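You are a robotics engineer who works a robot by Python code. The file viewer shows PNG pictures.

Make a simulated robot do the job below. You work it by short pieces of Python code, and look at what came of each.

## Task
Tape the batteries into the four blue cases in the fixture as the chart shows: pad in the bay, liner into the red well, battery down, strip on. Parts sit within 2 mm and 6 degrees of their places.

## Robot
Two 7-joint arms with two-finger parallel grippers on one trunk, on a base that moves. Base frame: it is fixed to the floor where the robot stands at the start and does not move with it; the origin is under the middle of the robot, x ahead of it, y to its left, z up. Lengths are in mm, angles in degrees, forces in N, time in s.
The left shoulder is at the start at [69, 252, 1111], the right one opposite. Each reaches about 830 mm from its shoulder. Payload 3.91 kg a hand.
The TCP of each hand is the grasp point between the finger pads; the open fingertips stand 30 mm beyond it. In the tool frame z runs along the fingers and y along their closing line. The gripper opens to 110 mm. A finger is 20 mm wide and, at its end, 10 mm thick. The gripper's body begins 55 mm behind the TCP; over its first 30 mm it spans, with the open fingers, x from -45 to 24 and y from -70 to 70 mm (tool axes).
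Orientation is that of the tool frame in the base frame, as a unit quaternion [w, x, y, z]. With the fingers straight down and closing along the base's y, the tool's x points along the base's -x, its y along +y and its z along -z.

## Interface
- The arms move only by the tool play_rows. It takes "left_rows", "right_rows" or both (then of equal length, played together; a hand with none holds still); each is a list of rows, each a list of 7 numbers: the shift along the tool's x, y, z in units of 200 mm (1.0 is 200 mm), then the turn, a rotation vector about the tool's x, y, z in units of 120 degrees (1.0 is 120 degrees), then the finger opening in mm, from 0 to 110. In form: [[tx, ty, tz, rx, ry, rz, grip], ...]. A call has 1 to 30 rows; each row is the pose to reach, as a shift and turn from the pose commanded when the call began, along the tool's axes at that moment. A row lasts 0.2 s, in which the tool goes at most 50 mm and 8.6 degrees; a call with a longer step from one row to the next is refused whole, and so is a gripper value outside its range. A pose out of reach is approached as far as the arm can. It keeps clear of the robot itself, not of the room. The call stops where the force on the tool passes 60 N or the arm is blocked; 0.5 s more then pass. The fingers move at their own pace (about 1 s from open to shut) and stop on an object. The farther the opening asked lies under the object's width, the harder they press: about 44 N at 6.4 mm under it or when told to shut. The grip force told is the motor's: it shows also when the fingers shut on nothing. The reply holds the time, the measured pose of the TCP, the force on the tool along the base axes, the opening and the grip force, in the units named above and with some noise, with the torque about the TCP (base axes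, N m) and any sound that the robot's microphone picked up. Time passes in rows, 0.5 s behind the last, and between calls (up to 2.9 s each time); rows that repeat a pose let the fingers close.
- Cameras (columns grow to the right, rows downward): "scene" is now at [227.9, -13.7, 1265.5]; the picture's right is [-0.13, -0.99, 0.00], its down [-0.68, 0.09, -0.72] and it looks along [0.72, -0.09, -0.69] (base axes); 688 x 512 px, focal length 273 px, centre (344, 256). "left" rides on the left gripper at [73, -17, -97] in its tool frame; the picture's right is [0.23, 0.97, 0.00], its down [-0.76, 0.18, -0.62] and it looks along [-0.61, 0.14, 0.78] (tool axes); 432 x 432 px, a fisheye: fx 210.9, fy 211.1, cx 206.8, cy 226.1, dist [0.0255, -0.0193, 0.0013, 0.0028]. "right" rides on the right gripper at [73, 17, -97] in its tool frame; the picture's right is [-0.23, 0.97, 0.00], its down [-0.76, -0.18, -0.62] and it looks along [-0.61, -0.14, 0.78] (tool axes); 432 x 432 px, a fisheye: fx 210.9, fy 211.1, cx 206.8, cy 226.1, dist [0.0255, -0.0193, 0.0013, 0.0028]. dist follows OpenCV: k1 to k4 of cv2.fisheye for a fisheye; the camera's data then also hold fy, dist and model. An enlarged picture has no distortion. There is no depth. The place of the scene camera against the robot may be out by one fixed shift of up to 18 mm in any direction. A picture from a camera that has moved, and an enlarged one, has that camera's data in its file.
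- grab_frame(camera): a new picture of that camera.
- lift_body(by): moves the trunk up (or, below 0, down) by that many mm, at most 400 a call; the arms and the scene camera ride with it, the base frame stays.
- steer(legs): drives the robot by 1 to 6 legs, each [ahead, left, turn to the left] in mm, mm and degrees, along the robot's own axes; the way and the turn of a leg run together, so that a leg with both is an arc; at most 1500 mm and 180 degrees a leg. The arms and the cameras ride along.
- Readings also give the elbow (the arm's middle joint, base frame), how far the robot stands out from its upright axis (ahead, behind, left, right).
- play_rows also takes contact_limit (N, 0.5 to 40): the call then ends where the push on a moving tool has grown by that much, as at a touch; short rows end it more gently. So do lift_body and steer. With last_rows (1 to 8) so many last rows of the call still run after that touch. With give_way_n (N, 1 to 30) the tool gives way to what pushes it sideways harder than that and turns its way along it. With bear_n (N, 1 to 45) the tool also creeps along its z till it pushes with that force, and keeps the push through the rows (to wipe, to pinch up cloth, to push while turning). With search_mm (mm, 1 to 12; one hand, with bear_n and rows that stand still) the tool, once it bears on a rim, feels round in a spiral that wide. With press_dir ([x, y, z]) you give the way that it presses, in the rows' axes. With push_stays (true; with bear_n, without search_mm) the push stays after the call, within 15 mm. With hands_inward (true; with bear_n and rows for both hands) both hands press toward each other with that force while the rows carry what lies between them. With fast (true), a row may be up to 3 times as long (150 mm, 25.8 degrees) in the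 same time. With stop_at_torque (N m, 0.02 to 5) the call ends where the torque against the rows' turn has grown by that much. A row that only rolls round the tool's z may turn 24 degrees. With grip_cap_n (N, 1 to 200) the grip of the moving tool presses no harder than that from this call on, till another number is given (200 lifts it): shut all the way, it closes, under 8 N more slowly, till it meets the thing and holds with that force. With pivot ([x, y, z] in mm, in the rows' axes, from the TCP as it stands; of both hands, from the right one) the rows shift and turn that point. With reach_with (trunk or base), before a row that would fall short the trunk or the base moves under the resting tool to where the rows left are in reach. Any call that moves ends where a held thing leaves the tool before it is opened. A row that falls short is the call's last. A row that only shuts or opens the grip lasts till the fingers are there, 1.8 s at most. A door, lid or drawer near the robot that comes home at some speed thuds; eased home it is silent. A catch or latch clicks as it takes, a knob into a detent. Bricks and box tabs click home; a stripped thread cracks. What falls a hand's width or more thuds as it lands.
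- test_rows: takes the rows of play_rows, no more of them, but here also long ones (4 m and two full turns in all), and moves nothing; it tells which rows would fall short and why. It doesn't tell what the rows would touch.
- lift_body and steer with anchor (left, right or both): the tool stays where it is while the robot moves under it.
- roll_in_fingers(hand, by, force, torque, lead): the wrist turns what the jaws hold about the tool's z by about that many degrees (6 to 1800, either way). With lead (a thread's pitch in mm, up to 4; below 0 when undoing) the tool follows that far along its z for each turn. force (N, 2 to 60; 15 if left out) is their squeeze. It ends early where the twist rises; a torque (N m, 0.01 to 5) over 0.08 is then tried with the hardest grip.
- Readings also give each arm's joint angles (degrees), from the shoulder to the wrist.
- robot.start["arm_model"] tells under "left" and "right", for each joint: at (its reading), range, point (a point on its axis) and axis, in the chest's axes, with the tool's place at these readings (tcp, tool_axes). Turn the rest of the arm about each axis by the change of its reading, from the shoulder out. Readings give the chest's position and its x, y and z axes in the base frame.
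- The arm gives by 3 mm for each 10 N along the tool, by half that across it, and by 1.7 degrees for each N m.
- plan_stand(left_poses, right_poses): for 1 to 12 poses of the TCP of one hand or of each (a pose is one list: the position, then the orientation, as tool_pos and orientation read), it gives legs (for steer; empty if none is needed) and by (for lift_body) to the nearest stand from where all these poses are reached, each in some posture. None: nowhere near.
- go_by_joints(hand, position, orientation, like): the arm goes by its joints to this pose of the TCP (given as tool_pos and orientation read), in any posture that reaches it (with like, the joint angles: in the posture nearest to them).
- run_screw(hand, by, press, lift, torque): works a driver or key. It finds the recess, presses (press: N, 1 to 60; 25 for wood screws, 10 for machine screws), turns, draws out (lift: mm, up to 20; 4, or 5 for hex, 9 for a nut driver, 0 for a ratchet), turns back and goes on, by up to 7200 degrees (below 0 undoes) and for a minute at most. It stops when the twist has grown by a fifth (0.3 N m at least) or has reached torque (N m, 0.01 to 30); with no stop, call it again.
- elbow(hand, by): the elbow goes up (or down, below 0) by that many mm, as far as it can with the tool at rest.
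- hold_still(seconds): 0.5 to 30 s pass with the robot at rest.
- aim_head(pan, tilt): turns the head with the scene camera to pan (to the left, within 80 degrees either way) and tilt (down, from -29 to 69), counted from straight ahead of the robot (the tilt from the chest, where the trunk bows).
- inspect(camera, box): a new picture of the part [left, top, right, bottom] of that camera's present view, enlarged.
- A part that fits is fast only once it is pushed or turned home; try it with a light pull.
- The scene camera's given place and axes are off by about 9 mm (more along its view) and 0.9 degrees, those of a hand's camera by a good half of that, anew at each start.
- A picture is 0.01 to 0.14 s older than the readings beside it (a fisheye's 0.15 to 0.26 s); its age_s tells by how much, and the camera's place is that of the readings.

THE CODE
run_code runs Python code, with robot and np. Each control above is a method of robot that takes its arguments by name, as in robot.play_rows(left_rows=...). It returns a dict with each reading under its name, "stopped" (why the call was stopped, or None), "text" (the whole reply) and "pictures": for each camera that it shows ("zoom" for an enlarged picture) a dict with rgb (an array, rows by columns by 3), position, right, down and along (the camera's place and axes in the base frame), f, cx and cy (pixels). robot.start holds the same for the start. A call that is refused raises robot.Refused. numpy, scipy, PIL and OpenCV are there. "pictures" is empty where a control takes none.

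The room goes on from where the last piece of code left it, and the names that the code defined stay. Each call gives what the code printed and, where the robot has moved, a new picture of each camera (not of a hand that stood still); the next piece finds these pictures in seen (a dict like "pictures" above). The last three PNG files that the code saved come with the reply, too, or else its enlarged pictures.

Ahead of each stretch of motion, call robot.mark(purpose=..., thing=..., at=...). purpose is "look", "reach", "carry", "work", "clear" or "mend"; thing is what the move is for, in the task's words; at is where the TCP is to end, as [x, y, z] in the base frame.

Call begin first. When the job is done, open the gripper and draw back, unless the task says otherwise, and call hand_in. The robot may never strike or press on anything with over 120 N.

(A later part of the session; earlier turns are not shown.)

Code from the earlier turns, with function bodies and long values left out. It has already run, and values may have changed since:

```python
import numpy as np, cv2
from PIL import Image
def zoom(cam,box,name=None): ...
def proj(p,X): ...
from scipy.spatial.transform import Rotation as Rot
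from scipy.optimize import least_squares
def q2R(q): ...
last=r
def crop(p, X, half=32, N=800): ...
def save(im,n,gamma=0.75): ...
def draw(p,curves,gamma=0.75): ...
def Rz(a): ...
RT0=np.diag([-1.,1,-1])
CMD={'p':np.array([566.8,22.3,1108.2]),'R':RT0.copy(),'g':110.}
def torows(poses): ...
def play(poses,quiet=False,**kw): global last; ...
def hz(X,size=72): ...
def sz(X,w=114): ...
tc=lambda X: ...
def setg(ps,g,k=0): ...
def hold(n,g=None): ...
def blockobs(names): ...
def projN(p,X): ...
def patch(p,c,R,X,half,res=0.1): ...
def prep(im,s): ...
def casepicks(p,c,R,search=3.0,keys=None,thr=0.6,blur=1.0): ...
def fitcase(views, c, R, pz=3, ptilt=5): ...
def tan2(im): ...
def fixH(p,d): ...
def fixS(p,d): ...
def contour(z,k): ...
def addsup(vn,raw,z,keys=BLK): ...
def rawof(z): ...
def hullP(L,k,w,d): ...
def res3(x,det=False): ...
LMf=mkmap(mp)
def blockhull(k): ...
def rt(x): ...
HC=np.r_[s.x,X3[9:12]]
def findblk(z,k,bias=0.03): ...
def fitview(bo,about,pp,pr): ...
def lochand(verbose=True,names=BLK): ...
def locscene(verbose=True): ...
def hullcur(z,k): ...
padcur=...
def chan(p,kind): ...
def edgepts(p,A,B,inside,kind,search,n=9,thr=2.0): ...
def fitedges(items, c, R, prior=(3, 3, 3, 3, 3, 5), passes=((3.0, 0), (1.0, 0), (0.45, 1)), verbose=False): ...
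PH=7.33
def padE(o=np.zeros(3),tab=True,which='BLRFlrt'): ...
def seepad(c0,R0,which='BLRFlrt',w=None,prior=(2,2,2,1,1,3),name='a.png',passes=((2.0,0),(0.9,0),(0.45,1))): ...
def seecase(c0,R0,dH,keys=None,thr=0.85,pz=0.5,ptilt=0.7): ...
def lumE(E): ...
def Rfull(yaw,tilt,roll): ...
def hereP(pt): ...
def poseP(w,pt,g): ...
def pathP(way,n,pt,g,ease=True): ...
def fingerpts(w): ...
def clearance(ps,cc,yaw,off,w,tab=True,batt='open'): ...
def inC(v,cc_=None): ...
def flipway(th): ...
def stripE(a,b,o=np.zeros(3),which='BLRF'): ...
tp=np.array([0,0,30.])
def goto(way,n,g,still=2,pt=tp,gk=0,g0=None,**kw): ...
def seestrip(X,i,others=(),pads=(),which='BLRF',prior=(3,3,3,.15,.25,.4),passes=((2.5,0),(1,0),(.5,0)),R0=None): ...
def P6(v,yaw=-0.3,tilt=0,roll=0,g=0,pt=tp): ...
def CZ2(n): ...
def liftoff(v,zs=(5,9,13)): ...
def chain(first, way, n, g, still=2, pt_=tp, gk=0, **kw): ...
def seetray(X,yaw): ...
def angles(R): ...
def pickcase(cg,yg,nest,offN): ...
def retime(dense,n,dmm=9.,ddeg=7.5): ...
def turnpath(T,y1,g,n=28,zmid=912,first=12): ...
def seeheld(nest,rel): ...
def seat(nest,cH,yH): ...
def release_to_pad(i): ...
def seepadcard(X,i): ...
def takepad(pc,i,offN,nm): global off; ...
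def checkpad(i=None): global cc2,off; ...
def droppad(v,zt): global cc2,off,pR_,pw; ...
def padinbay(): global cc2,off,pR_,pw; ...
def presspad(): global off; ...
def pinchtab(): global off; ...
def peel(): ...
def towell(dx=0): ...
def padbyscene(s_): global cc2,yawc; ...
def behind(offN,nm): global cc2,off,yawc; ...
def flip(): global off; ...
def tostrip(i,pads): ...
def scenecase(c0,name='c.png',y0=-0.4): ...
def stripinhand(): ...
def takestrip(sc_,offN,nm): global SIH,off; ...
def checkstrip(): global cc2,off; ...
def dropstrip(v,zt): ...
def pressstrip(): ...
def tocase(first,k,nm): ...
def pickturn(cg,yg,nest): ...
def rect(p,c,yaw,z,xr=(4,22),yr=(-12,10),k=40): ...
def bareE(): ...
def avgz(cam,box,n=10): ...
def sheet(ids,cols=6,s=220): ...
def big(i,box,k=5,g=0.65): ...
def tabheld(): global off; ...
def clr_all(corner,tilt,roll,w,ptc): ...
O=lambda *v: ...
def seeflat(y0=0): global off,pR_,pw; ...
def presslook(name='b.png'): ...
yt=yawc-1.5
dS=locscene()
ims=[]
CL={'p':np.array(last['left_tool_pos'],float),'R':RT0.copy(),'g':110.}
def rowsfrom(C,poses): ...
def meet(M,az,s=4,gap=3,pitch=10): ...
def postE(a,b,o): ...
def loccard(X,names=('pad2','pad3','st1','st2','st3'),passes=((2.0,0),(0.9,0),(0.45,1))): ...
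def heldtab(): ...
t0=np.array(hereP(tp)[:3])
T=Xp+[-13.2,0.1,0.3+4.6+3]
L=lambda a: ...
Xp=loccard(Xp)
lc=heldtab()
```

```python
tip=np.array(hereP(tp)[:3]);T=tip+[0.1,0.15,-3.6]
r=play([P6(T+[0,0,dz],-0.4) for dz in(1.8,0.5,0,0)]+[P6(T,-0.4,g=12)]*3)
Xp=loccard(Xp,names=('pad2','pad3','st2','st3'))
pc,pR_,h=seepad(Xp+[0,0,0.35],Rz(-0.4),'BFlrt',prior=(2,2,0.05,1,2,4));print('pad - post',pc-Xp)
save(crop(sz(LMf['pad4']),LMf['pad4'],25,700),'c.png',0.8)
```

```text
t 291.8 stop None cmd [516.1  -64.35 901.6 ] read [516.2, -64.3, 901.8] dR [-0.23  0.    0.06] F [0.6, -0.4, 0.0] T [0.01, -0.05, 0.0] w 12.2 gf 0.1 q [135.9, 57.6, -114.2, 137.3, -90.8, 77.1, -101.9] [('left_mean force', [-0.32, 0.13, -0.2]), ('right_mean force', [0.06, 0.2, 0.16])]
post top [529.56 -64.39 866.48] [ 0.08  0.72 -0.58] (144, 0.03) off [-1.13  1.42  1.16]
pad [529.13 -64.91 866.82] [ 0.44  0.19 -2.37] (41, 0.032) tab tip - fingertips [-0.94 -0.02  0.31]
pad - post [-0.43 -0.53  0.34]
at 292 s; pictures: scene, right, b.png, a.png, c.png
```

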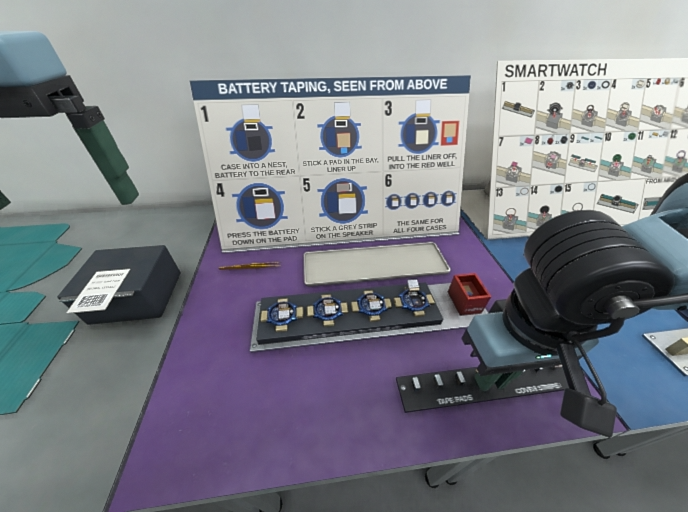

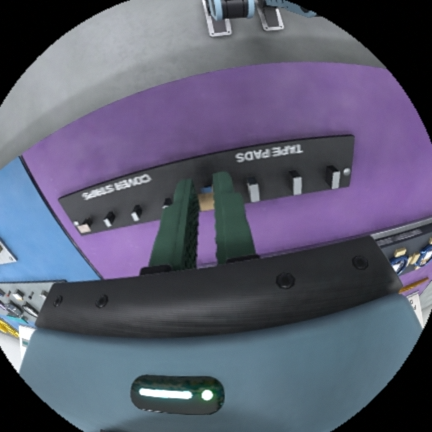

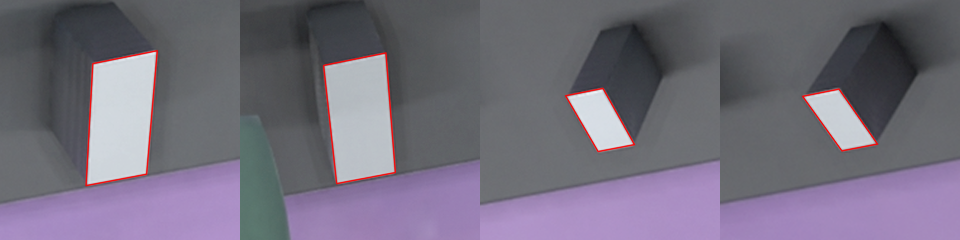

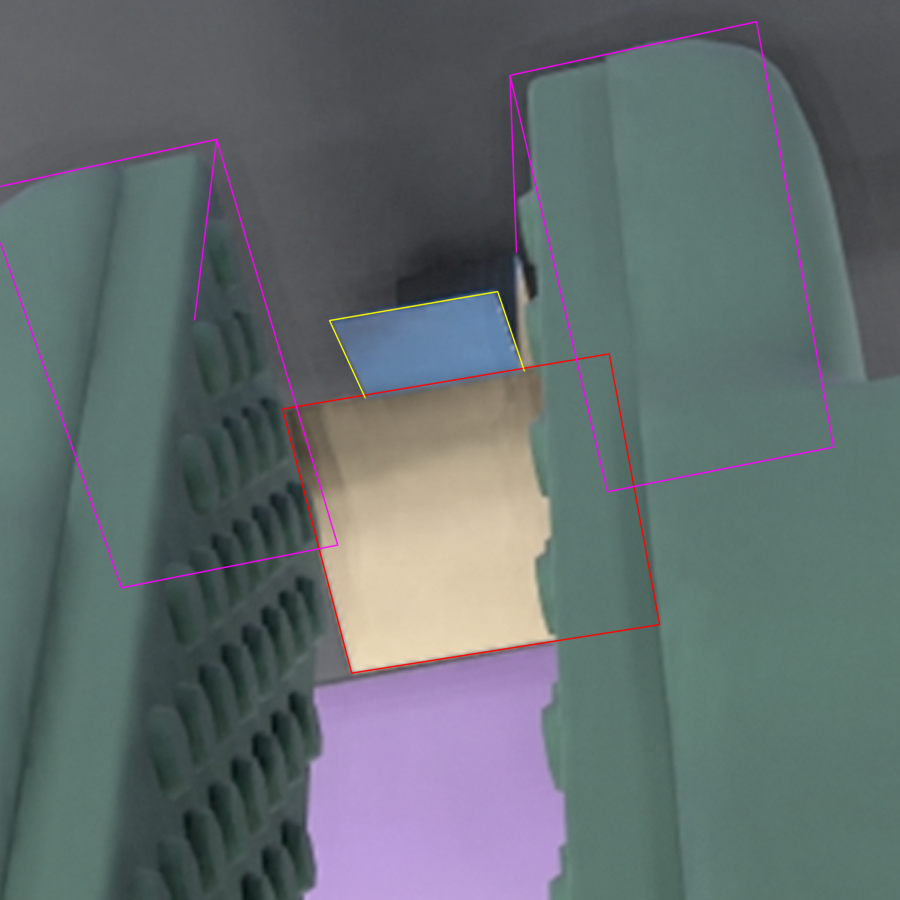

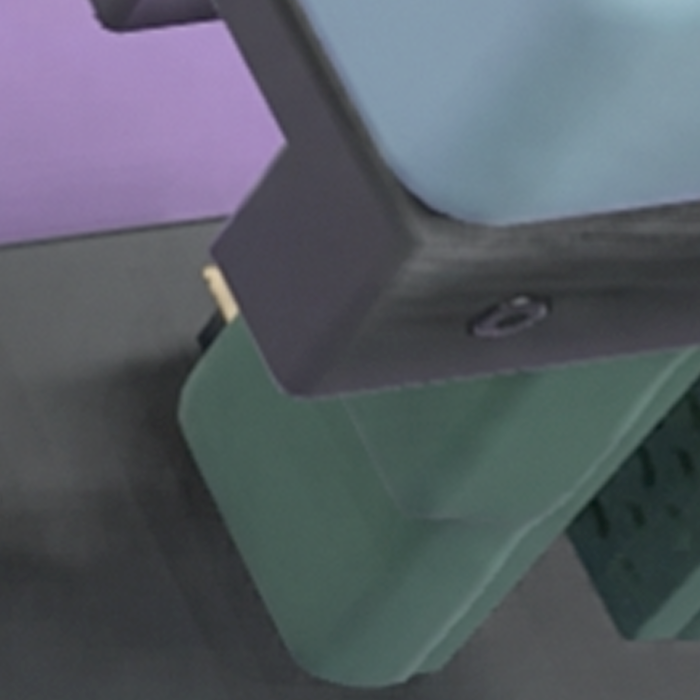

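```python
tip=np.array(hereP(tp)[:3]);yg_=-1.8
G=pc+Rz(yg_)@[3.5,0,0]+[0,0,-3.0]
robot.mark(purpose='mend',thing='pad by its side edges, tab left free',at=list(map(float,G+[0,0,30])))
ps=[P6(tip+[2,0,0.8],-0.6,g=20),P6(tip+(G-tip)*[.5,.5,0]+[0,0,0.6],-1.1,g=20),P6(G+[-2,0,6],-1.6,g=20),P6(G+[-0.3,0,2.2],yg_,g=20),P6(G,yg_,g=20),P6(G,yg_,g=20),P6(G,yg_,g=20)]
r=play(ps)
Xp=loccard(Xp,names=('pad2','pad3','st2','st3'))
pc,pR_,h=seepad(Xp+[-0.4,-0.5,0.35],Rz(-2.4),'BLRFlrt',prior=(2,2,0.05,1,2,4));print('pad - post',pc-Xp,'pad - tips',pc-G)
```

```text
t 293.3 stop None cmd [532.63 -65.02 893.82] read [533.3, -64.0, 893.4] dR [-0.23  0.23 -0.15] F [0.1, -0.1, 0.1] T [0.02, 0.03, 0.01] w 19.9 gf 0.0 q [134.3, 56.4, -114.1, 133.7, -91.3, 76.4, -102.4] [('left_mean force', [0.26, 0.05, 0.17]), ('right_mean force', [0.32, -0.33, 0.05])]
post top [529.26 -64.59 866.71] [ 0.09  0.72 -0.29] (144, 0.037) off [-0.82  1.62  0.92]
pad [528.81 -65.17 867.06] [ 0.01 -0.05 -2.08] (63, 0.018) tab tip - fingertips [-17.81   0.36   8.27]
pad - post [-0.45 -0.58  0.34] pad - tips [-3.82 -0.15  3.24]
at 293 s; pictures: scene, right, b.png, a.png
```

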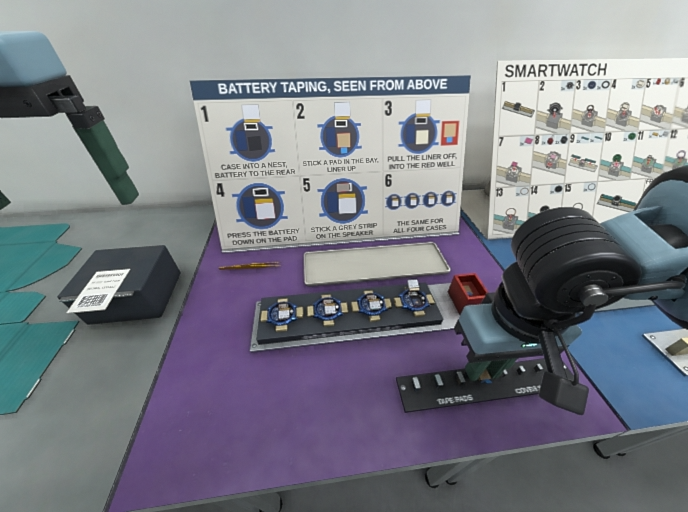

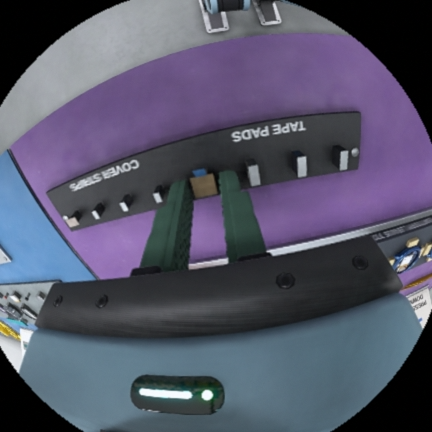

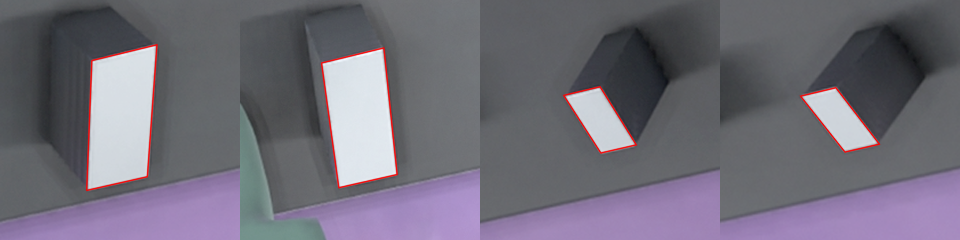

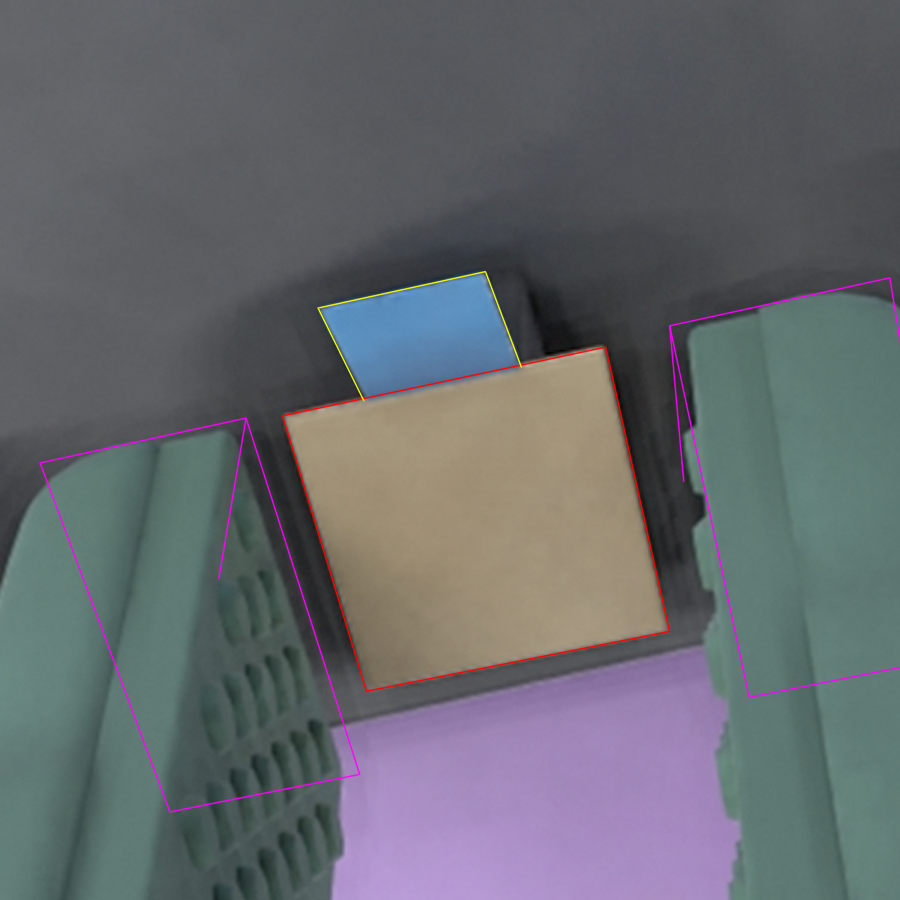

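```python
r=play(hold(2,0),grip_cap_n=25)
tip=np.array(hereP(tp)[:3])
lc,lR,h=seepad(pc,Rz(yg_),'BFlrt',prior=(1.5,0.3,0.1,.5,3,1));relP=Rz(-yg_)@(lc-tip);print('pad - tips',relP)
save(crop(h,lc+[-3,0,1],14,900),'b.png',0.65)
```

```text
t 294.3 stop None cmd [532.63 -65.02 893.82] read [533.1, -64.2, 893.6] dR [ 0.11 -0.    0.08] F [0.2, -0.2, -0.1] T [-0.01, -0.02, -0.02] w 14.1 gf 24.6 q [134.2, 56.8, -114.0, 133.8, -91.4, 76.1, -102.7] [('left_mean force', [0.26, -0.21, 0.16]), ('right_mean force', [0.18, -0.08, -0.15])]
pad [528.82 -64.82 867.04] [-0.38 -0.01 -1.57] (45, 0.017) tab tip - fingertips [-17.8    0.62   8.27]
pad - tips [-3.81  0.09  3.22]
at 294 s; pictures: scene, right, a.png, b.png
```

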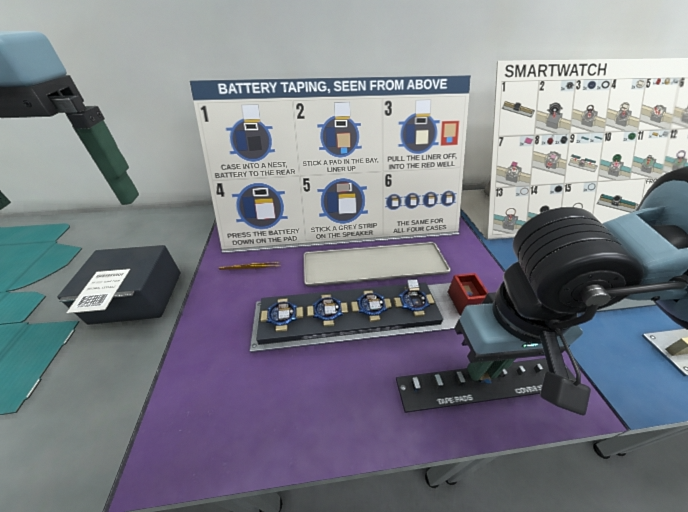

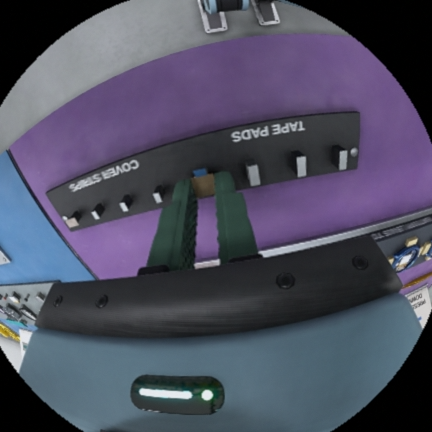

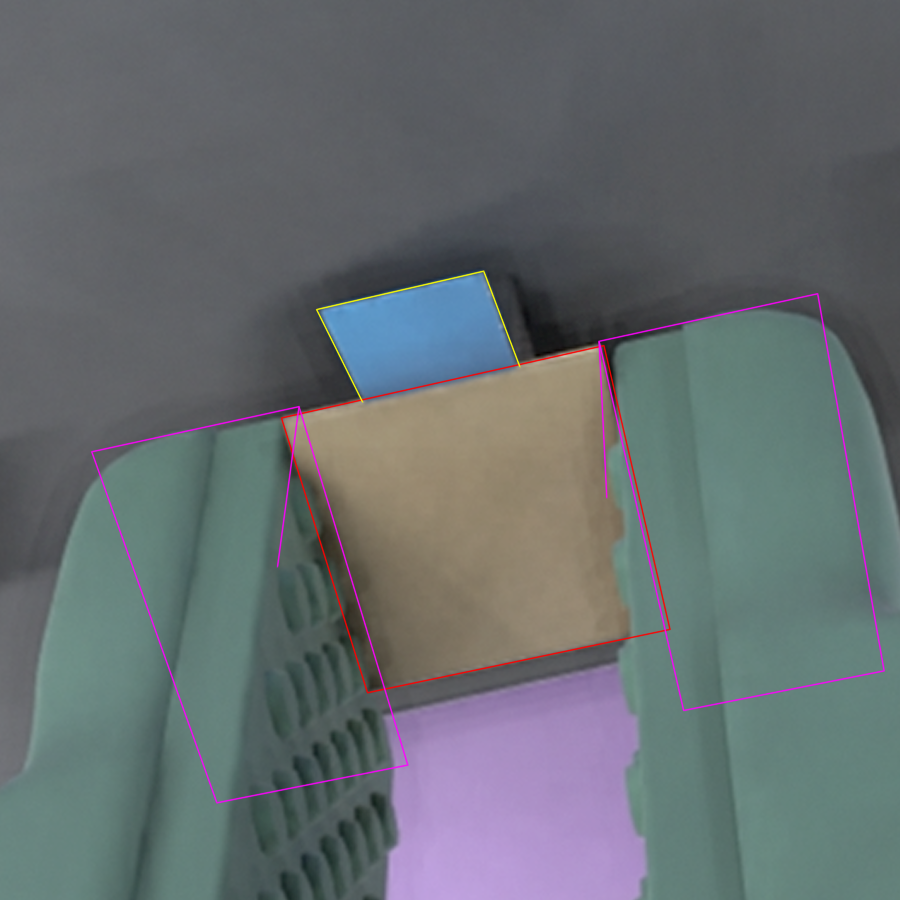

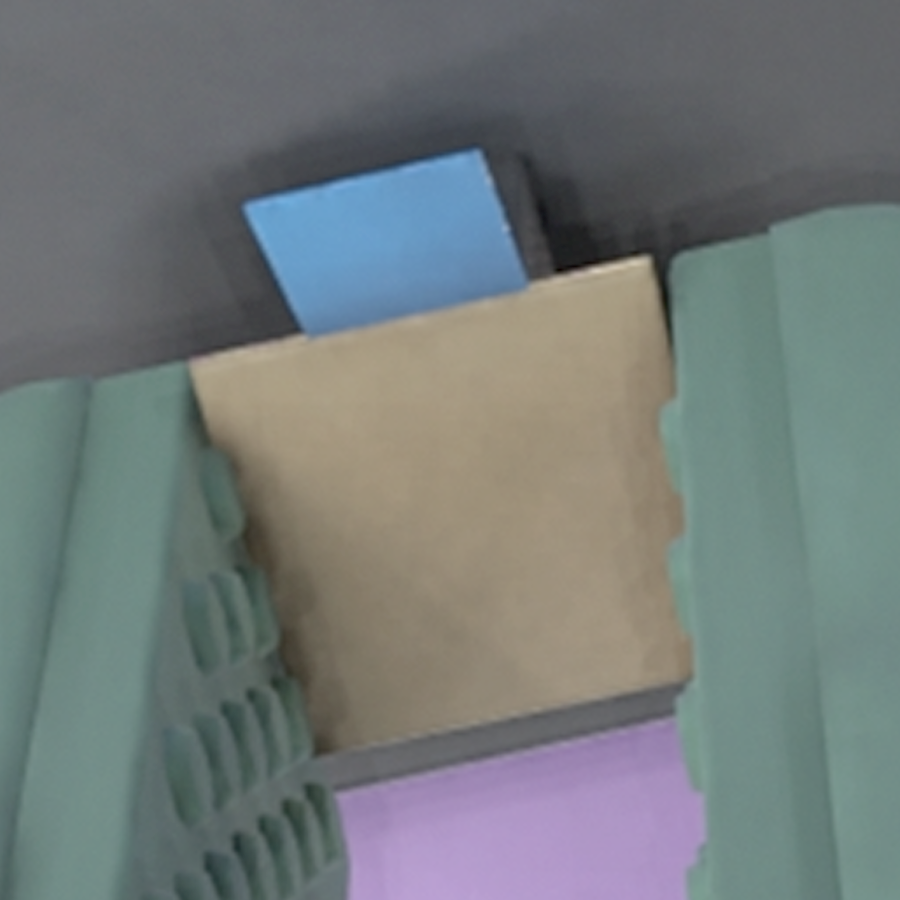

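```python
def play2(pl,pr=None,**kw):
    global last
    a={}
    if pl: a['left_rows']=rowsfrom(CL,pl)
    if pr: a['right_rows']=torows(pr)
    t=robot.test_rows(**a)['text']
    if 'every row' not in t: print(t);raise RuntimeError('reach')
    r=robot.play_rows(**a,**kw);last=r
    for C,ps,s in((CL,pl,'left'),(CMD,pr,'right')):
        if not ps: continue
        if r['stopped'] is None: C['p'],C['R'],C['g']=np.array(ps[-1][0],float),ps[-1][1],ps[-1][2]
        else: C['p']=np.array(r[s+'_tool_pos'],float);C['g']=ps[-1][2]
    print('t',r['clock'],'stop',r['stopped'],[(k,r[k]) for k in r if 'sound' in k])
    for C,s in((CL,'left'),(CMD,'right')):
        print(s,'cmd',C['p'],'read',r[s+'_tool_pos'],'dR',Rot.from_matrix(q2R(r[s+'_orientation'])@C['R'].T).as_rotvec(degrees=True),'F',r[s+'_ft_force'],r.get(s+'_mean force'),'w',r[s+'_gripper_width'],'gf',r[s+'_grasp_force'],'q',r[s+'_joint angles'])
    return r
def steps(ps,C):
    q=[(C['p'],C['R'],0)]+ps
    return round(max(np.linalg.norm(a[0]-b[0]) for a,b in zip(q,q[1:])),1),round(max(np.degrees(Rot.from_matrix(a[1].T@b[1]).magnitude()) for a,b in zip(q,q[1:])),2)
M=np.array([640.,-20,1000]);az=-60;u=Rz(az)@np.array([1.,0,0]);w_=Rz(az)@np.array([0,1.,0])
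Rt=M-Rz(az)@relP
t0=np.array(hereP(tp)[:3])
N=22
firstR=[P6(t0+[0,0,dz],yg_) for dz in(1.5,5)]
psR=firstR+pathP([[*(t0+[0,0,5]),yg_,0,0],[*(t0+[7,3,42]),yg_-6,0,0],[*(t0+(Rt-t0)*[.62,.62,.82]),-38,0,0],[*Rt,az,0,0]],N-6,tp,0)
psR+= [psR[-1]]*(N+2-len(psR))
Lpre=M+u*(-9.5-22)+[0,0,1.5]
l0=CL['p']+CL['R']@tp
psL=pathP([[*l0,0,0,0],[620,230,1055,-28,-38,0],[*(Lpre-u*70+[0,0,14]),-55,-73,0],[*Lpre,az,-80,0]],N,tp,14);psL+=[psL[-1]]*2
print(steps(psL,CL),steps(psR,CMD),len(psL),len(psR))
print(robot.test_rows(left_rows=rowsfrom(CL,psL),right_rows=torows(psR))['text'])
print([round(float(np.linalg.norm(a[0]+a[1]@tp-b[0]-b[1]@tp))) for a,b in zip(psL,psR)])
```

```text
(np.float64(25.8), np.float64(7.77)) (np.float64(18.6), np.float64(6.22)) 24 24
every row is in reach
[524, 511, 494, 474, 450, 423, 394, 361, 326, 289, 252, 217, 184, 156, 131, 112, 96, 81, 66, 53, 43, 36, 36, 36]
at 294 s; pictures: scene
```

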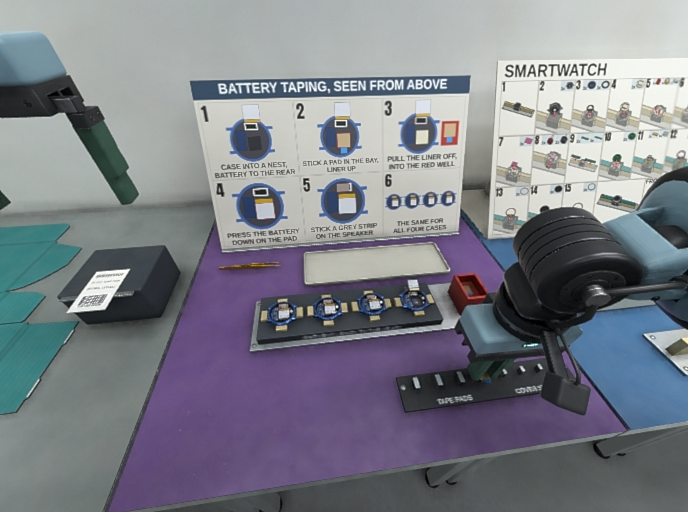

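```python
robot.mark(purpose='mend',thing="pad held by its edges; left hand to the stuck liner's tab",at=list(map(float,psL[-1][0])))
r=play2(psL,psR)
tip=np.array(hereP(tp)[:3]);h=hz(M-u*14,110);save(crop(h,M-u*14,32,900),'a.png',0.7)
save(crop(sz(M),M-u*10,40,900),'c.png',0.7)
```

```text
t 299.2 stop None []
left cmd [ 609.48   32.87 1006.71] read [610.5, 32.6, 1005.5] dR [-0.19 -0.04 -0.15] F [0.4, -0.1, -0.1] [-0.19, -0.71, -0.03] w 14.2 gf 0.1 q [81.5, 15.3, -68.8, 119.5, -164.1, 45.6, -138.6]
right cmd [ 641.83  -23.34 1026.78] read [643.1, -21.5, 1027.9] dR [-0.16 -0.04  0.1 ] F [0.3, 0.0, 0.2] [-0.02, 0.17, -0.19] w 14.1 gf 24.8 q [145.9, 40.9, -107.6, 106.7, -70.2, 85.3, -58.4]
at 299 s; pictures: scene, right, left, a.png, c.png
```

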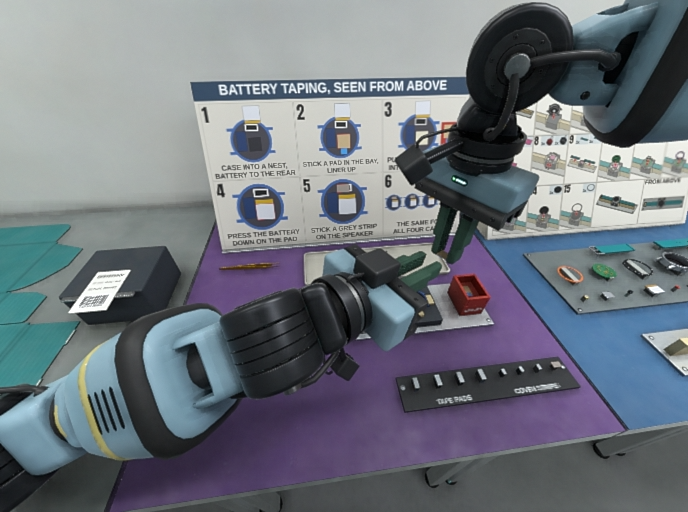

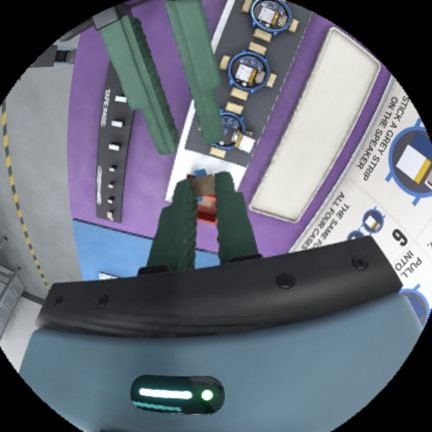

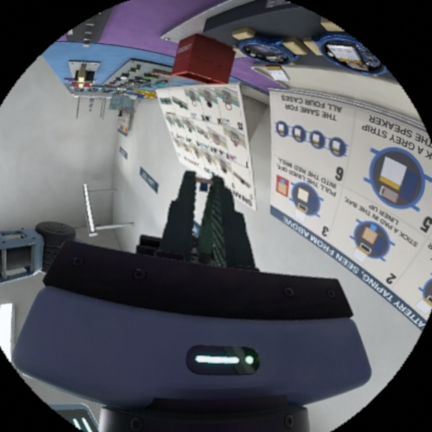

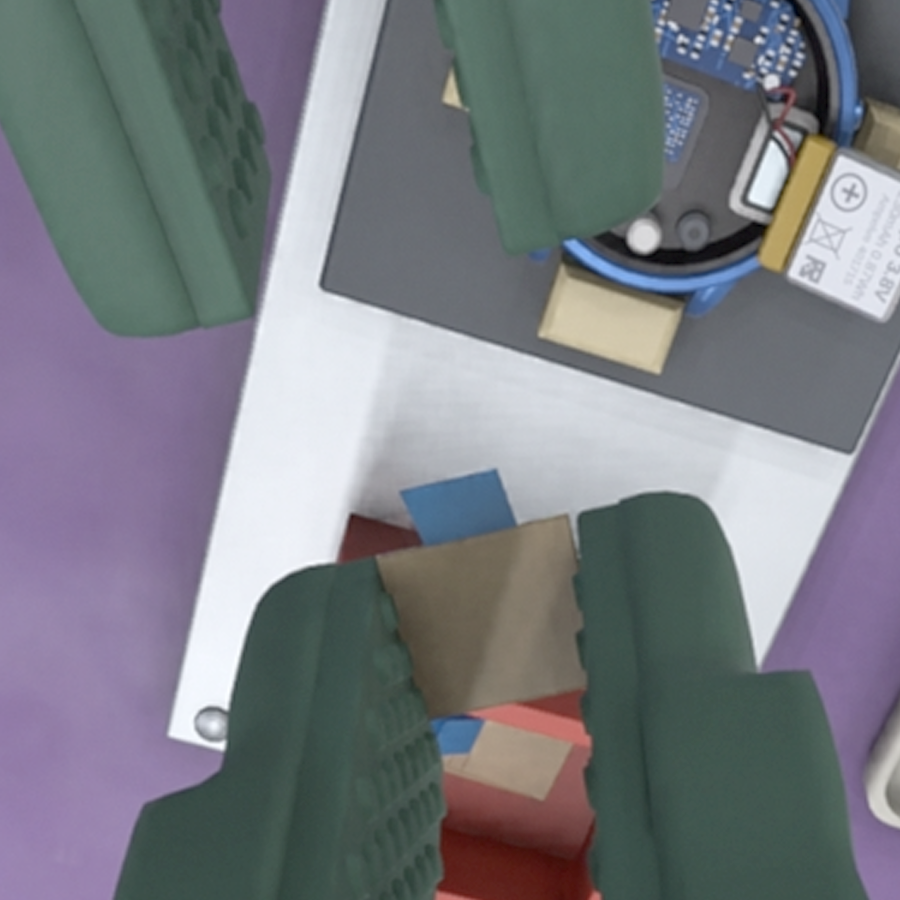

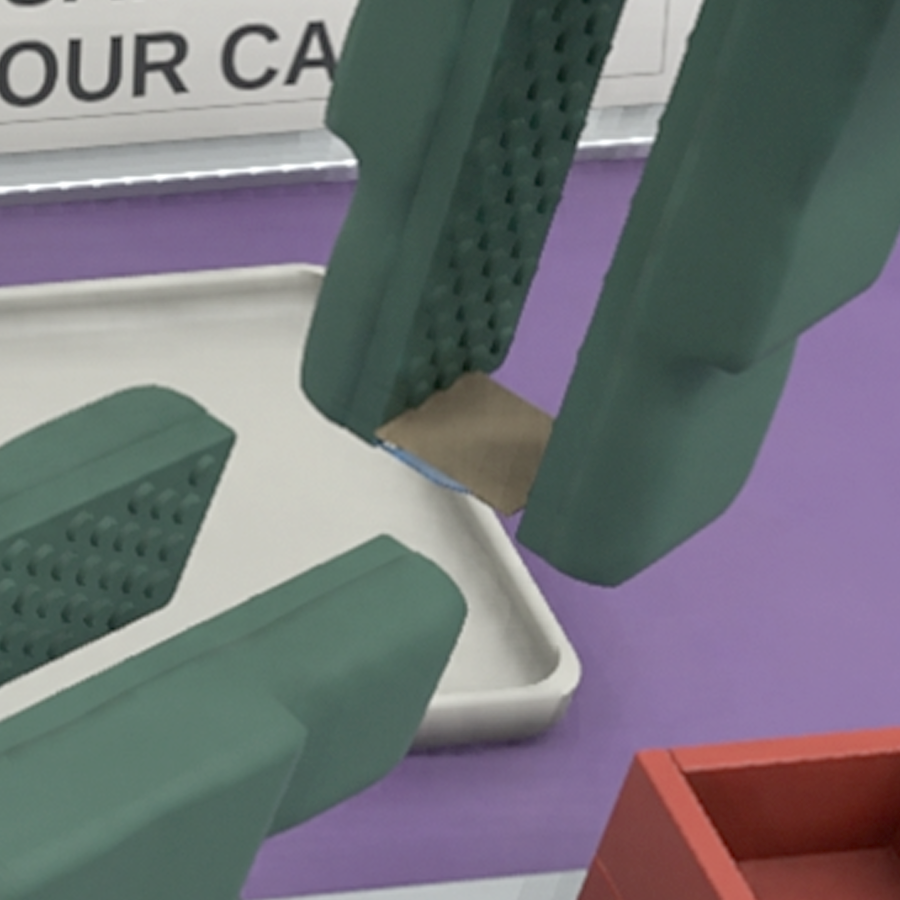

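```python
print('left elbow',last['left_elbow'])
A_=crop(h,M-u*14,32,900);S_=crop(sz(M),M-u*10,40,900)
lc,lR,le,info=fitedges([(hz(M-u*4,72),[(*e[:3],e[3],e[3]) for e in padE(which='Flrt')])],M,Rz(az),prior=(1.5,0.3,0.1,.5,3,1),passes=((1.5,0),(0.9,0),(0.45,0)));print('pad',lc-M,le,info)
def Lpt(v): return CL['p']+CL['R']@np.array(v,float)
wL=14.2/2+0.6
sgn=np.sign(CL['R'][:,1]@w_);print('left y along w',sgn)
obsA=[(Lpt([-9.6,-sgn*wL,30]),(252,318)),(Lpt([-9.6,sgn*wL,30]),(507,253))]
obsS=[(Lpt([-9.6,sgn*wL,30]),(235,435)),(Lpt([9.6,sgn*wL,30]),(168,605)),(Lpt([-9.6,-sgn*wL,30]),(385,534))]
obsP=[(lc+lR@[-PH,PH,0],(376,434)),(lc+lR@[-PH,-PH,0],(513,515)),(lc+lR@[PH,PH,0],(478,372))]
def f(x):
    d,s=x[:3],x[3:];r=[]
    for X,uv in obsA: r+=list(proj(A_,X+d)-np.array(uv))
    for X,uv in obsS: r+=list(proj(S_,X+d+s)-np.array(uv))
    for X,uv in obsP: r+=list(proj(S_,X+s)-np.array(uv))
    return np.r_[r,s*0.5]
sol=least_squares(f,np.zeros(6));print(Rz(-az)@sol.x[:3],sol.x[3:],np.round(sol.fun,1))
dL=sol.x[:3]
print('left tips in pad frame',Rz(-az)@(Lpt([0,0,30])+dL-lc))
zl=zoom('left',[168,150,240,222]);Image.fromarray((255*(zl['rgb']/255.)**0.5).astype('u1')).resize((864,864),Image.BICUBIC).save('b.png')
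```

```text
left elbow [494.8, 485.1, 925.2]
pad [ 0.28 -0.24 -0.01] [  1.78  -1.52 -59.61] (36, 0.033)
left y along w 1.0
[-0.04  0.05  1.35] [-0.09  1.38 -4.76] [ 4.  -3.5 -4.1  2.   3.2 -0.7  1.3  1.  -3.  -1.9  1.3 -0.8 -3.2  9.5
  0.6 -7.3 -0.   0.7 -2.4]
left tips in pad frame [-31.89  -0.07   2.86]
at 299 s; pictures: b.png
```

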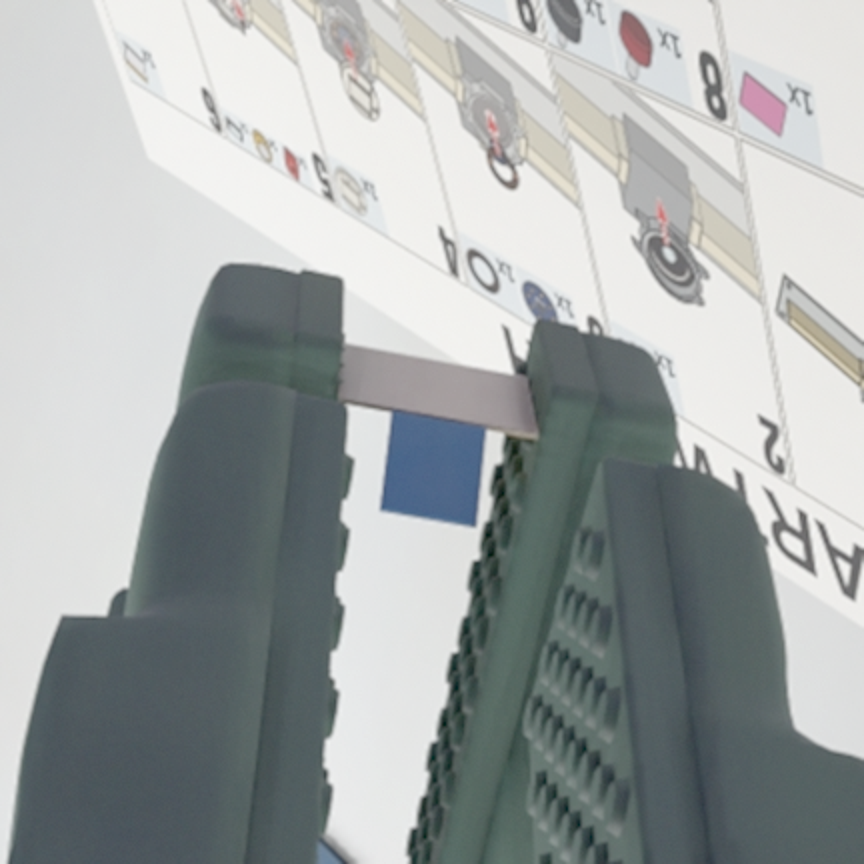

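```python
aL=robot.start['arm_model']['left'];q0=np.array(aL['at']);PTS=np.array(aL['point'],float);AXS=np.array(aL['axis'],float);AXS/=np.linalg.norm(AXS,axis=1)[:,None]
def fkL(q):
    Cp=np.array(last['chest position'],float);Ca=np.array(last['chest axes'],float).T
    R=np.eye(3);t=np.zeros(3);pts=[]
    for i in range(7):
        pts.append(Cp+Ca@(R@PTS[i]+t))
        Ri=Rot.from_rotvec(AXS[i]*np.radians(q[i]-q0[i])).as_matrix();t=t+R@(PTS[i]-Ri@PTS[i]);R=R@Ri
    return Cp+Ca@(R@np.array(aL['tcp'])+t),Ca@R@np.array(aL['tool_axes']).T,np.array(pts)
qL=np.array(last['left_joint angles']);p_,R_,J=fkL(qL);print(p_,np.round(R_,2),np.round(J))
eP=CL['p']-p_
def ikL(p,R,q,fix5=True):
    def f(x):
        pp,RR,_=fkL(x);r=np.r_[pp+eP-p,np.degrees(Rot.from_matrix(RR@R.T).as_rotvec())*3,(x-q)*1e-3]
        return np.r_[r,(x[4]+164)*5] if fix5 else r
    s=least_squares(f,q);return s.x,np.abs(s.fun[:6]).max(),fkL(s.x)[2]
Lfin=Lpre+u*22.3+[0,0,0]
for nm,tipw,a,ti,ro in(('now',Lpre,az,-80,0),('pinch',Lfin,az,-80,0),('up',Lfin+[0,0,14],az,-80,0),('up back',Lfin+[0,0,20]-u*40,az,-80,0),('pitch70',Lfin,az,-70,0),('pitch60',Lfin,az,-60,0),('roll+10',Lfin,az,-80,10),('roll-10',Lfin,az,-80,-10),('wait',np.array([600,130,1030.]),-55,-55,0),('well',np.array([648,-88,925.]),-55,-35,0)):
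    P_=P6(tipw,a,ti,ro);q,e,J=ikL(P_[0],P_[1],qL);print(nm,np.round(q),round(e,2),'elbow',np.round(J[3]),'wrist',np.round(J[5]))
```

```text
[ 610.59   32.71 1006.62] [[-0.09  0.87  0.49]
 [ 0.15  0.5  -0.85]
 [-0.99 -0.   -0.17]] [[ 228.  351. 1116.]
 [ 229.  421. 1116.]
 [ 305.  447. 1058.]
 [ 497.  482.  927.]
 [ 521.  386.  954.]
 [ 517.  195. 1039.]
 [ 544.  148. 1030.]]
now [  81.   15.  -69.  120. -164.   46. -139.] 0.0 elbow [497. 481. 926.] wrist [ 517.  195. 1040.]
pinch [  83.   12.  -69.  115. -164.   45. -139.] 0.0 elbow [503. 463. 931.] wrist [ 528.  175. 1040.]
up [  88.   13.  -72.  116. -164.   45. -133.] 0.0 elbow [518. 468. 956.] wrist [ 528.  175. 1054.]
up back [  89.   19.  -72.  124. -164.   47. -130.] 0.0 elbow [514. 503. 962.] wrist [ 508.  210. 1060.]
pitch70 [ 126.   13. -104.  114. -164.   39.  -92.] 0.0 elbow [ 558.  465. 1151.] wrist [ 533.  167. 1077.]
pitch60 [  57.  -24.  -34.  111. -164.   90. -191.] 0.0 elbow [394. 272. 867.] wrist [ 541.  153. 1111.]
roll+10 [  74.    8.  -62.  115. -164.   49. -159.] 0.0 elbow [478. 441. 894.] wrist [ 522.  172. 1039.]
roll-10 [  88.   14.  -74.  114. -164.   41. -123.] 0.0 elbow [516. 475. 955.] wrist [ 534.  179. 1039.]
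wait [ 171.   18. -134.  134. -164.   23.  -56.] 0.0 elbow [ 441.  501. 1361.] wrist [ 498.  277. 1156.]
well [  75.  -29.  -45.   78. -164.   93. -174.] 0.0 elbow [447. 241. 939.] wrist [ 577.   15. 1105.]
at 299 s; pictures: none, as the robot has not moved
```

```python
Lfin=Lpre+u*21.8+w_*0.07
robot.mark(purpose='mend',thing="stuck liner's tab, with the left hand",at=list(map(float,P6(Lfin,az,-80)[0])))
r=play2([P6(Lpre+(Lfin-Lpre)*a,az,-80,0,g=14) for a in(.2,.42,.64,.82,.94,1,1,1)],contact_limit=4)
h=hz(M-u*8,72);A_=crop(h,M-u*8+[0,0,3],20,900)
def lfing(w,d):
    out=[]
    for s in(1,-1):
        c=np.array([[-9.6,s*(w/2+.6),15],[-9.6,s*(w/2+.6),30],[9.6,s*(w/2+.6),30],[9.6,s*(w/2+.6),15]]);out.append((c@CL['R'].T+CL['p']+d,(255,0,255)))
    return out
Image.fromarray(draw(A_,lfing(14.2,dL)+padcur(lc,lR),0.7)).save('a.png')
zl=zoom('left',[168,150,240,222]);Image.fromarray((255*(zl['rgb']/255.)**0.5).astype('u1')).resize((864,864),Image.BICUBIC).save('b.png')
save(crop(sz(M),M-u*6,28,900),'c.png',0.7);print(last['left_elbow'])
```

```text
t 301.0 stop None []
left cmd [ 620.44   14.02 1006.71] read [619.9, 14.0, 1008.0] dR [-0.18 -0.06  0.07] F [0.0, -0.6, -0.8] [0.09, -0.53, -0.05] w 14.2 gf 0.0 q [82.6, 12.2, -69.2, 115.3, -164.1, 44.7, -138.9]
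right cmd [ 641.83  -23.34 1026.78] read [643.1, -21.6, 1027.9] dR [-0.16 -0.04  0.1 ] F [-0.1, -0.1, -0.7] [0.03, 0.08, -0.23] w 14.1 gf 24.5 q [145.9, 40.9, -107.6, 106.7, -70.2, 85.3, -58.4]
[499.3, 463.7, 932.2]
at 301 s; pictures: scene, left, a.png, b.png, c.png
```

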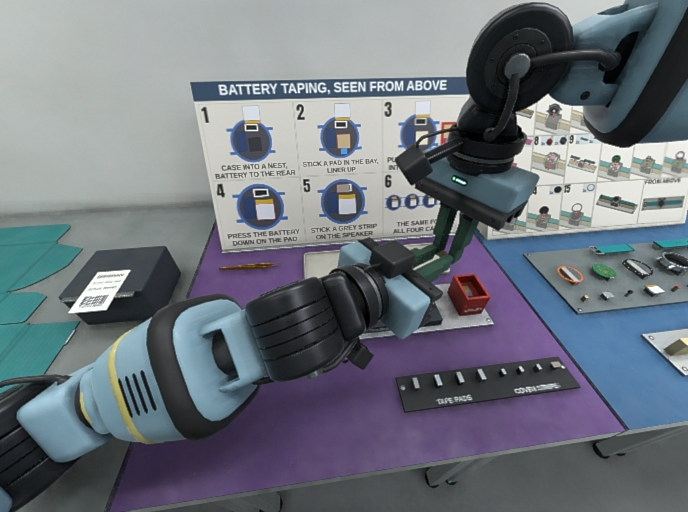

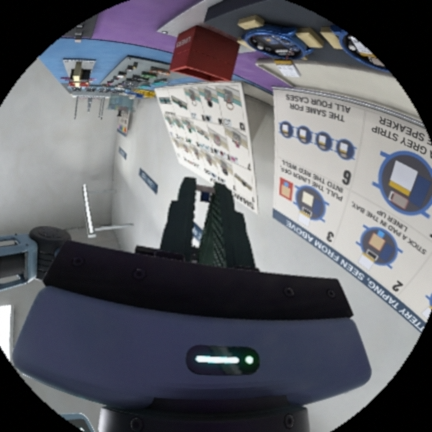

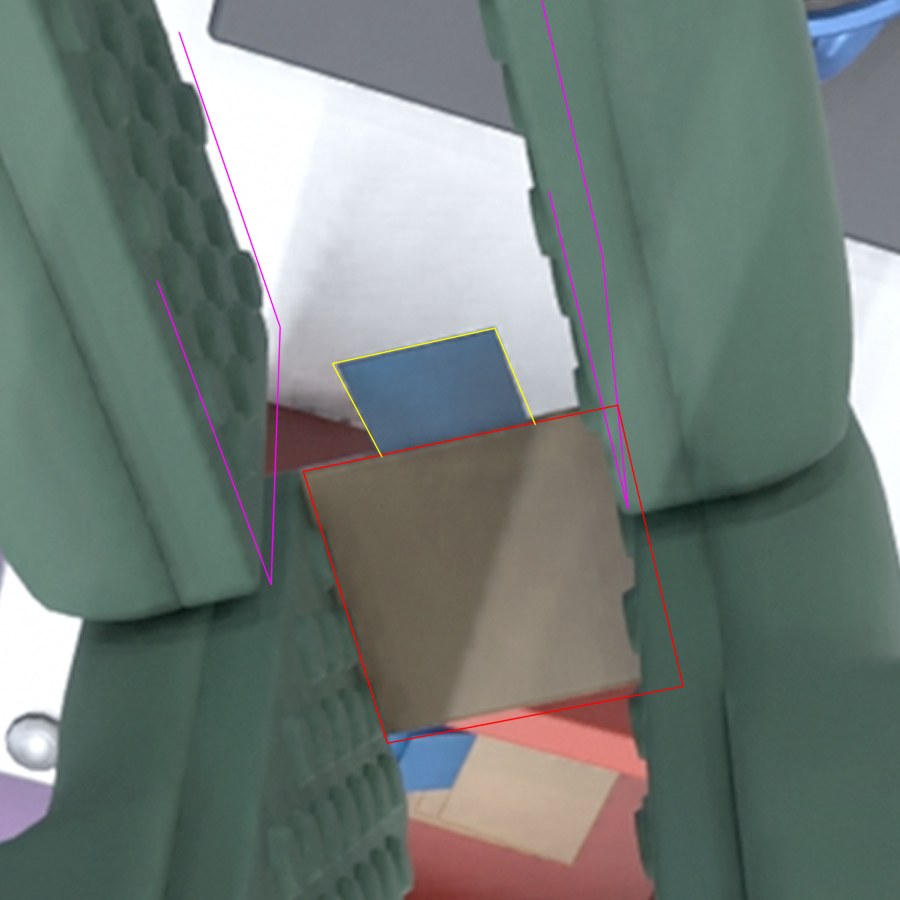

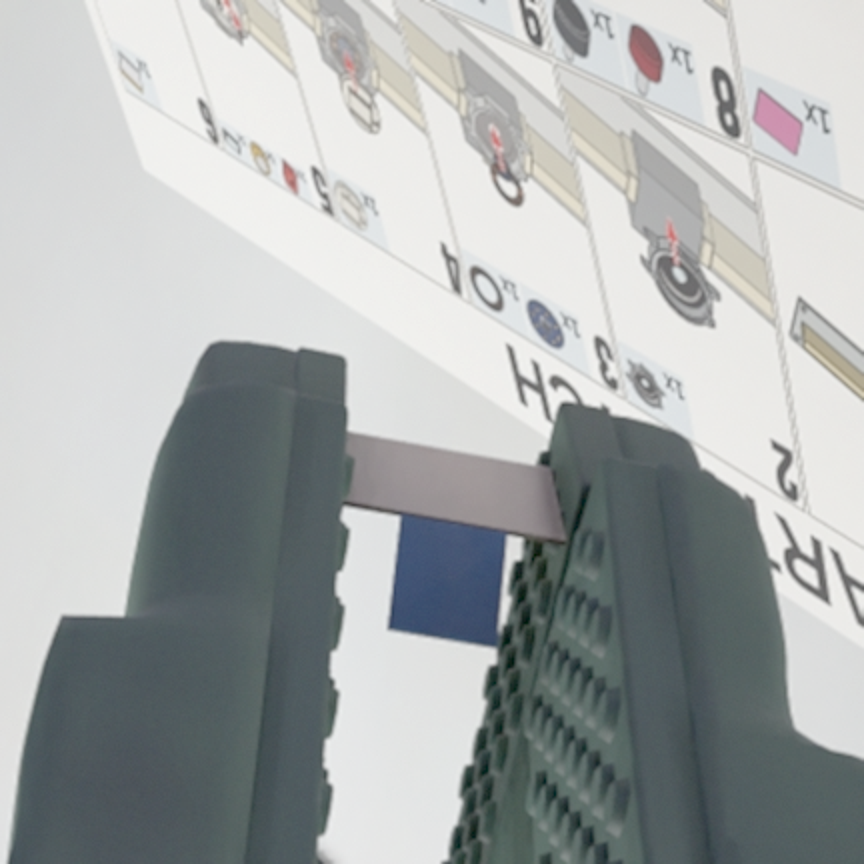

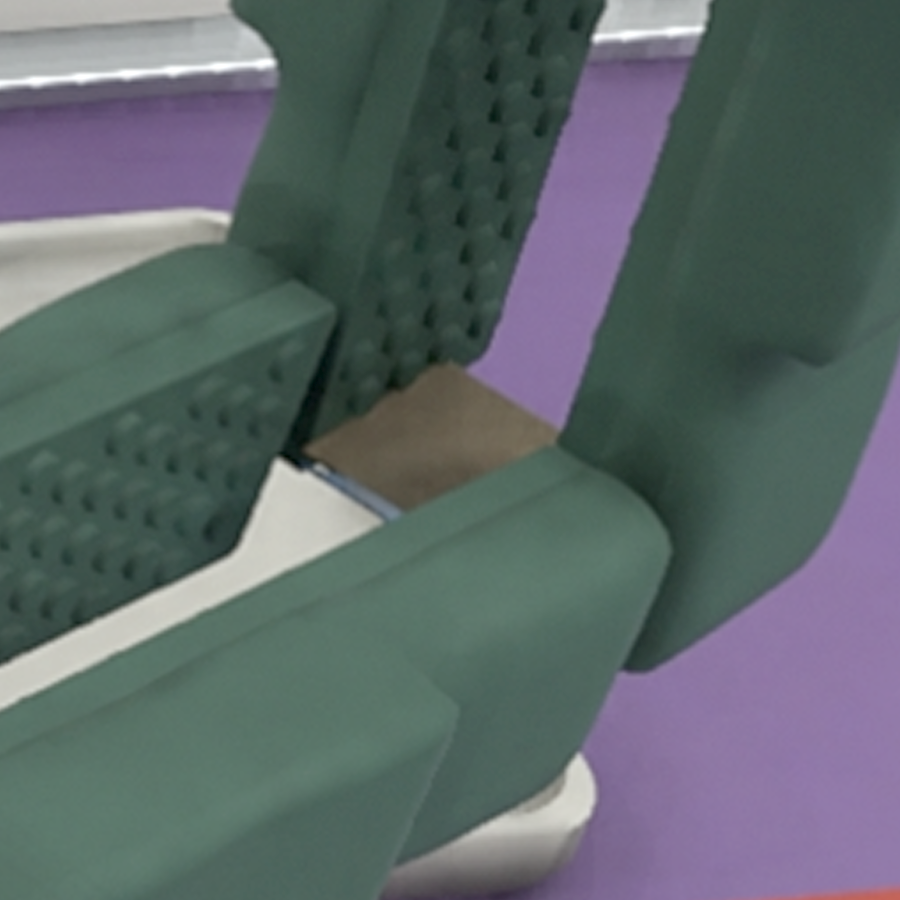

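```python
Lfin=Lfin+w_*0.2-u*0.3
r=play2([P6(Lfin,az,-80,0,g=0)]*2,grip_cap_n=40)
assert 4.5<r['left_gripper_width']<7.5
def look2():
    h=hz(M-u*8,72);A_=crop(h,M-u*6+[0,0,4],20,900)
    Image.fromarray(draw(A_,padcur(lc,lR)[:1],0.6)).save('a.png')
    zl=zoom('left',[168,150,240,222]);Image.fromarray((255*(zl['rgb']/255.)**0.5).astype('u1')).resize((864,864),Image.BICUBIC).save('b.png')
    save(crop(sz(M),M-u*6,28,900),'c.png',0.7)
robot.mark(purpose='mend',thing='peel the stuck liner off the pad',at=list(map(float,CL['p']+[0,0,12])))
r=play2([P6(Lfin+[0,0,d]-u*d*0.25,az,-80,0,g=0) for d in(1.5,3,4.5,6,8,10,12,12,12)],contact_limit=35)
look2()
```

```text
t 301.8 stop None []
left cmd [ 620.46   14.38 1006.71] read [620.0, 14.1, 1008.0] dR [-0.13 -0.08 -0.23] F [-0.6, -0.2, -0.1] None w 5.8 gf 43.5 q [82.6, 12.2, -69.2, 115.3, -164.1, 44.7, -138.9]
right cmd [ 641.83  -23.34 1026.78] read [643.0, -21.7, 1027.9] dR [-0.1   0.06  0.16] F [-0.4, -0.2, 1.2] None w 14.1 gf 24.8 q [145.9, 40.9, -107.6, 106.7, -70.2, 85.4, -58.4]
t 303.8 stop None []
left cmd [ 618.96   16.98 1018.71] read [620.4, 16.6, 1013.7] dR [0.76 0.61 0.04] F [2.8, -2.1, -12.6] [1.93, -3.03, -12.07] w 5.8 gf 44.4 q [84.2, 12.3, -69.0, 115.8, -162.0, 46.5, -138.8]
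right cmd [ 641.83  -23.34 1026.78] read [642.0, -20.8, 1031.5] dR [0.47 0.13 0.25] F [-2.0, 4.3, 11.9] [-2.3, 3.03, 12.09] w 14.1 gf 24.0 q [146.3, 40.9, -107.1, 106.5, -69.6, 85.6, -58.6]
at 304 s; pictures: scene, right, left, a.png, b.png, c.png
```

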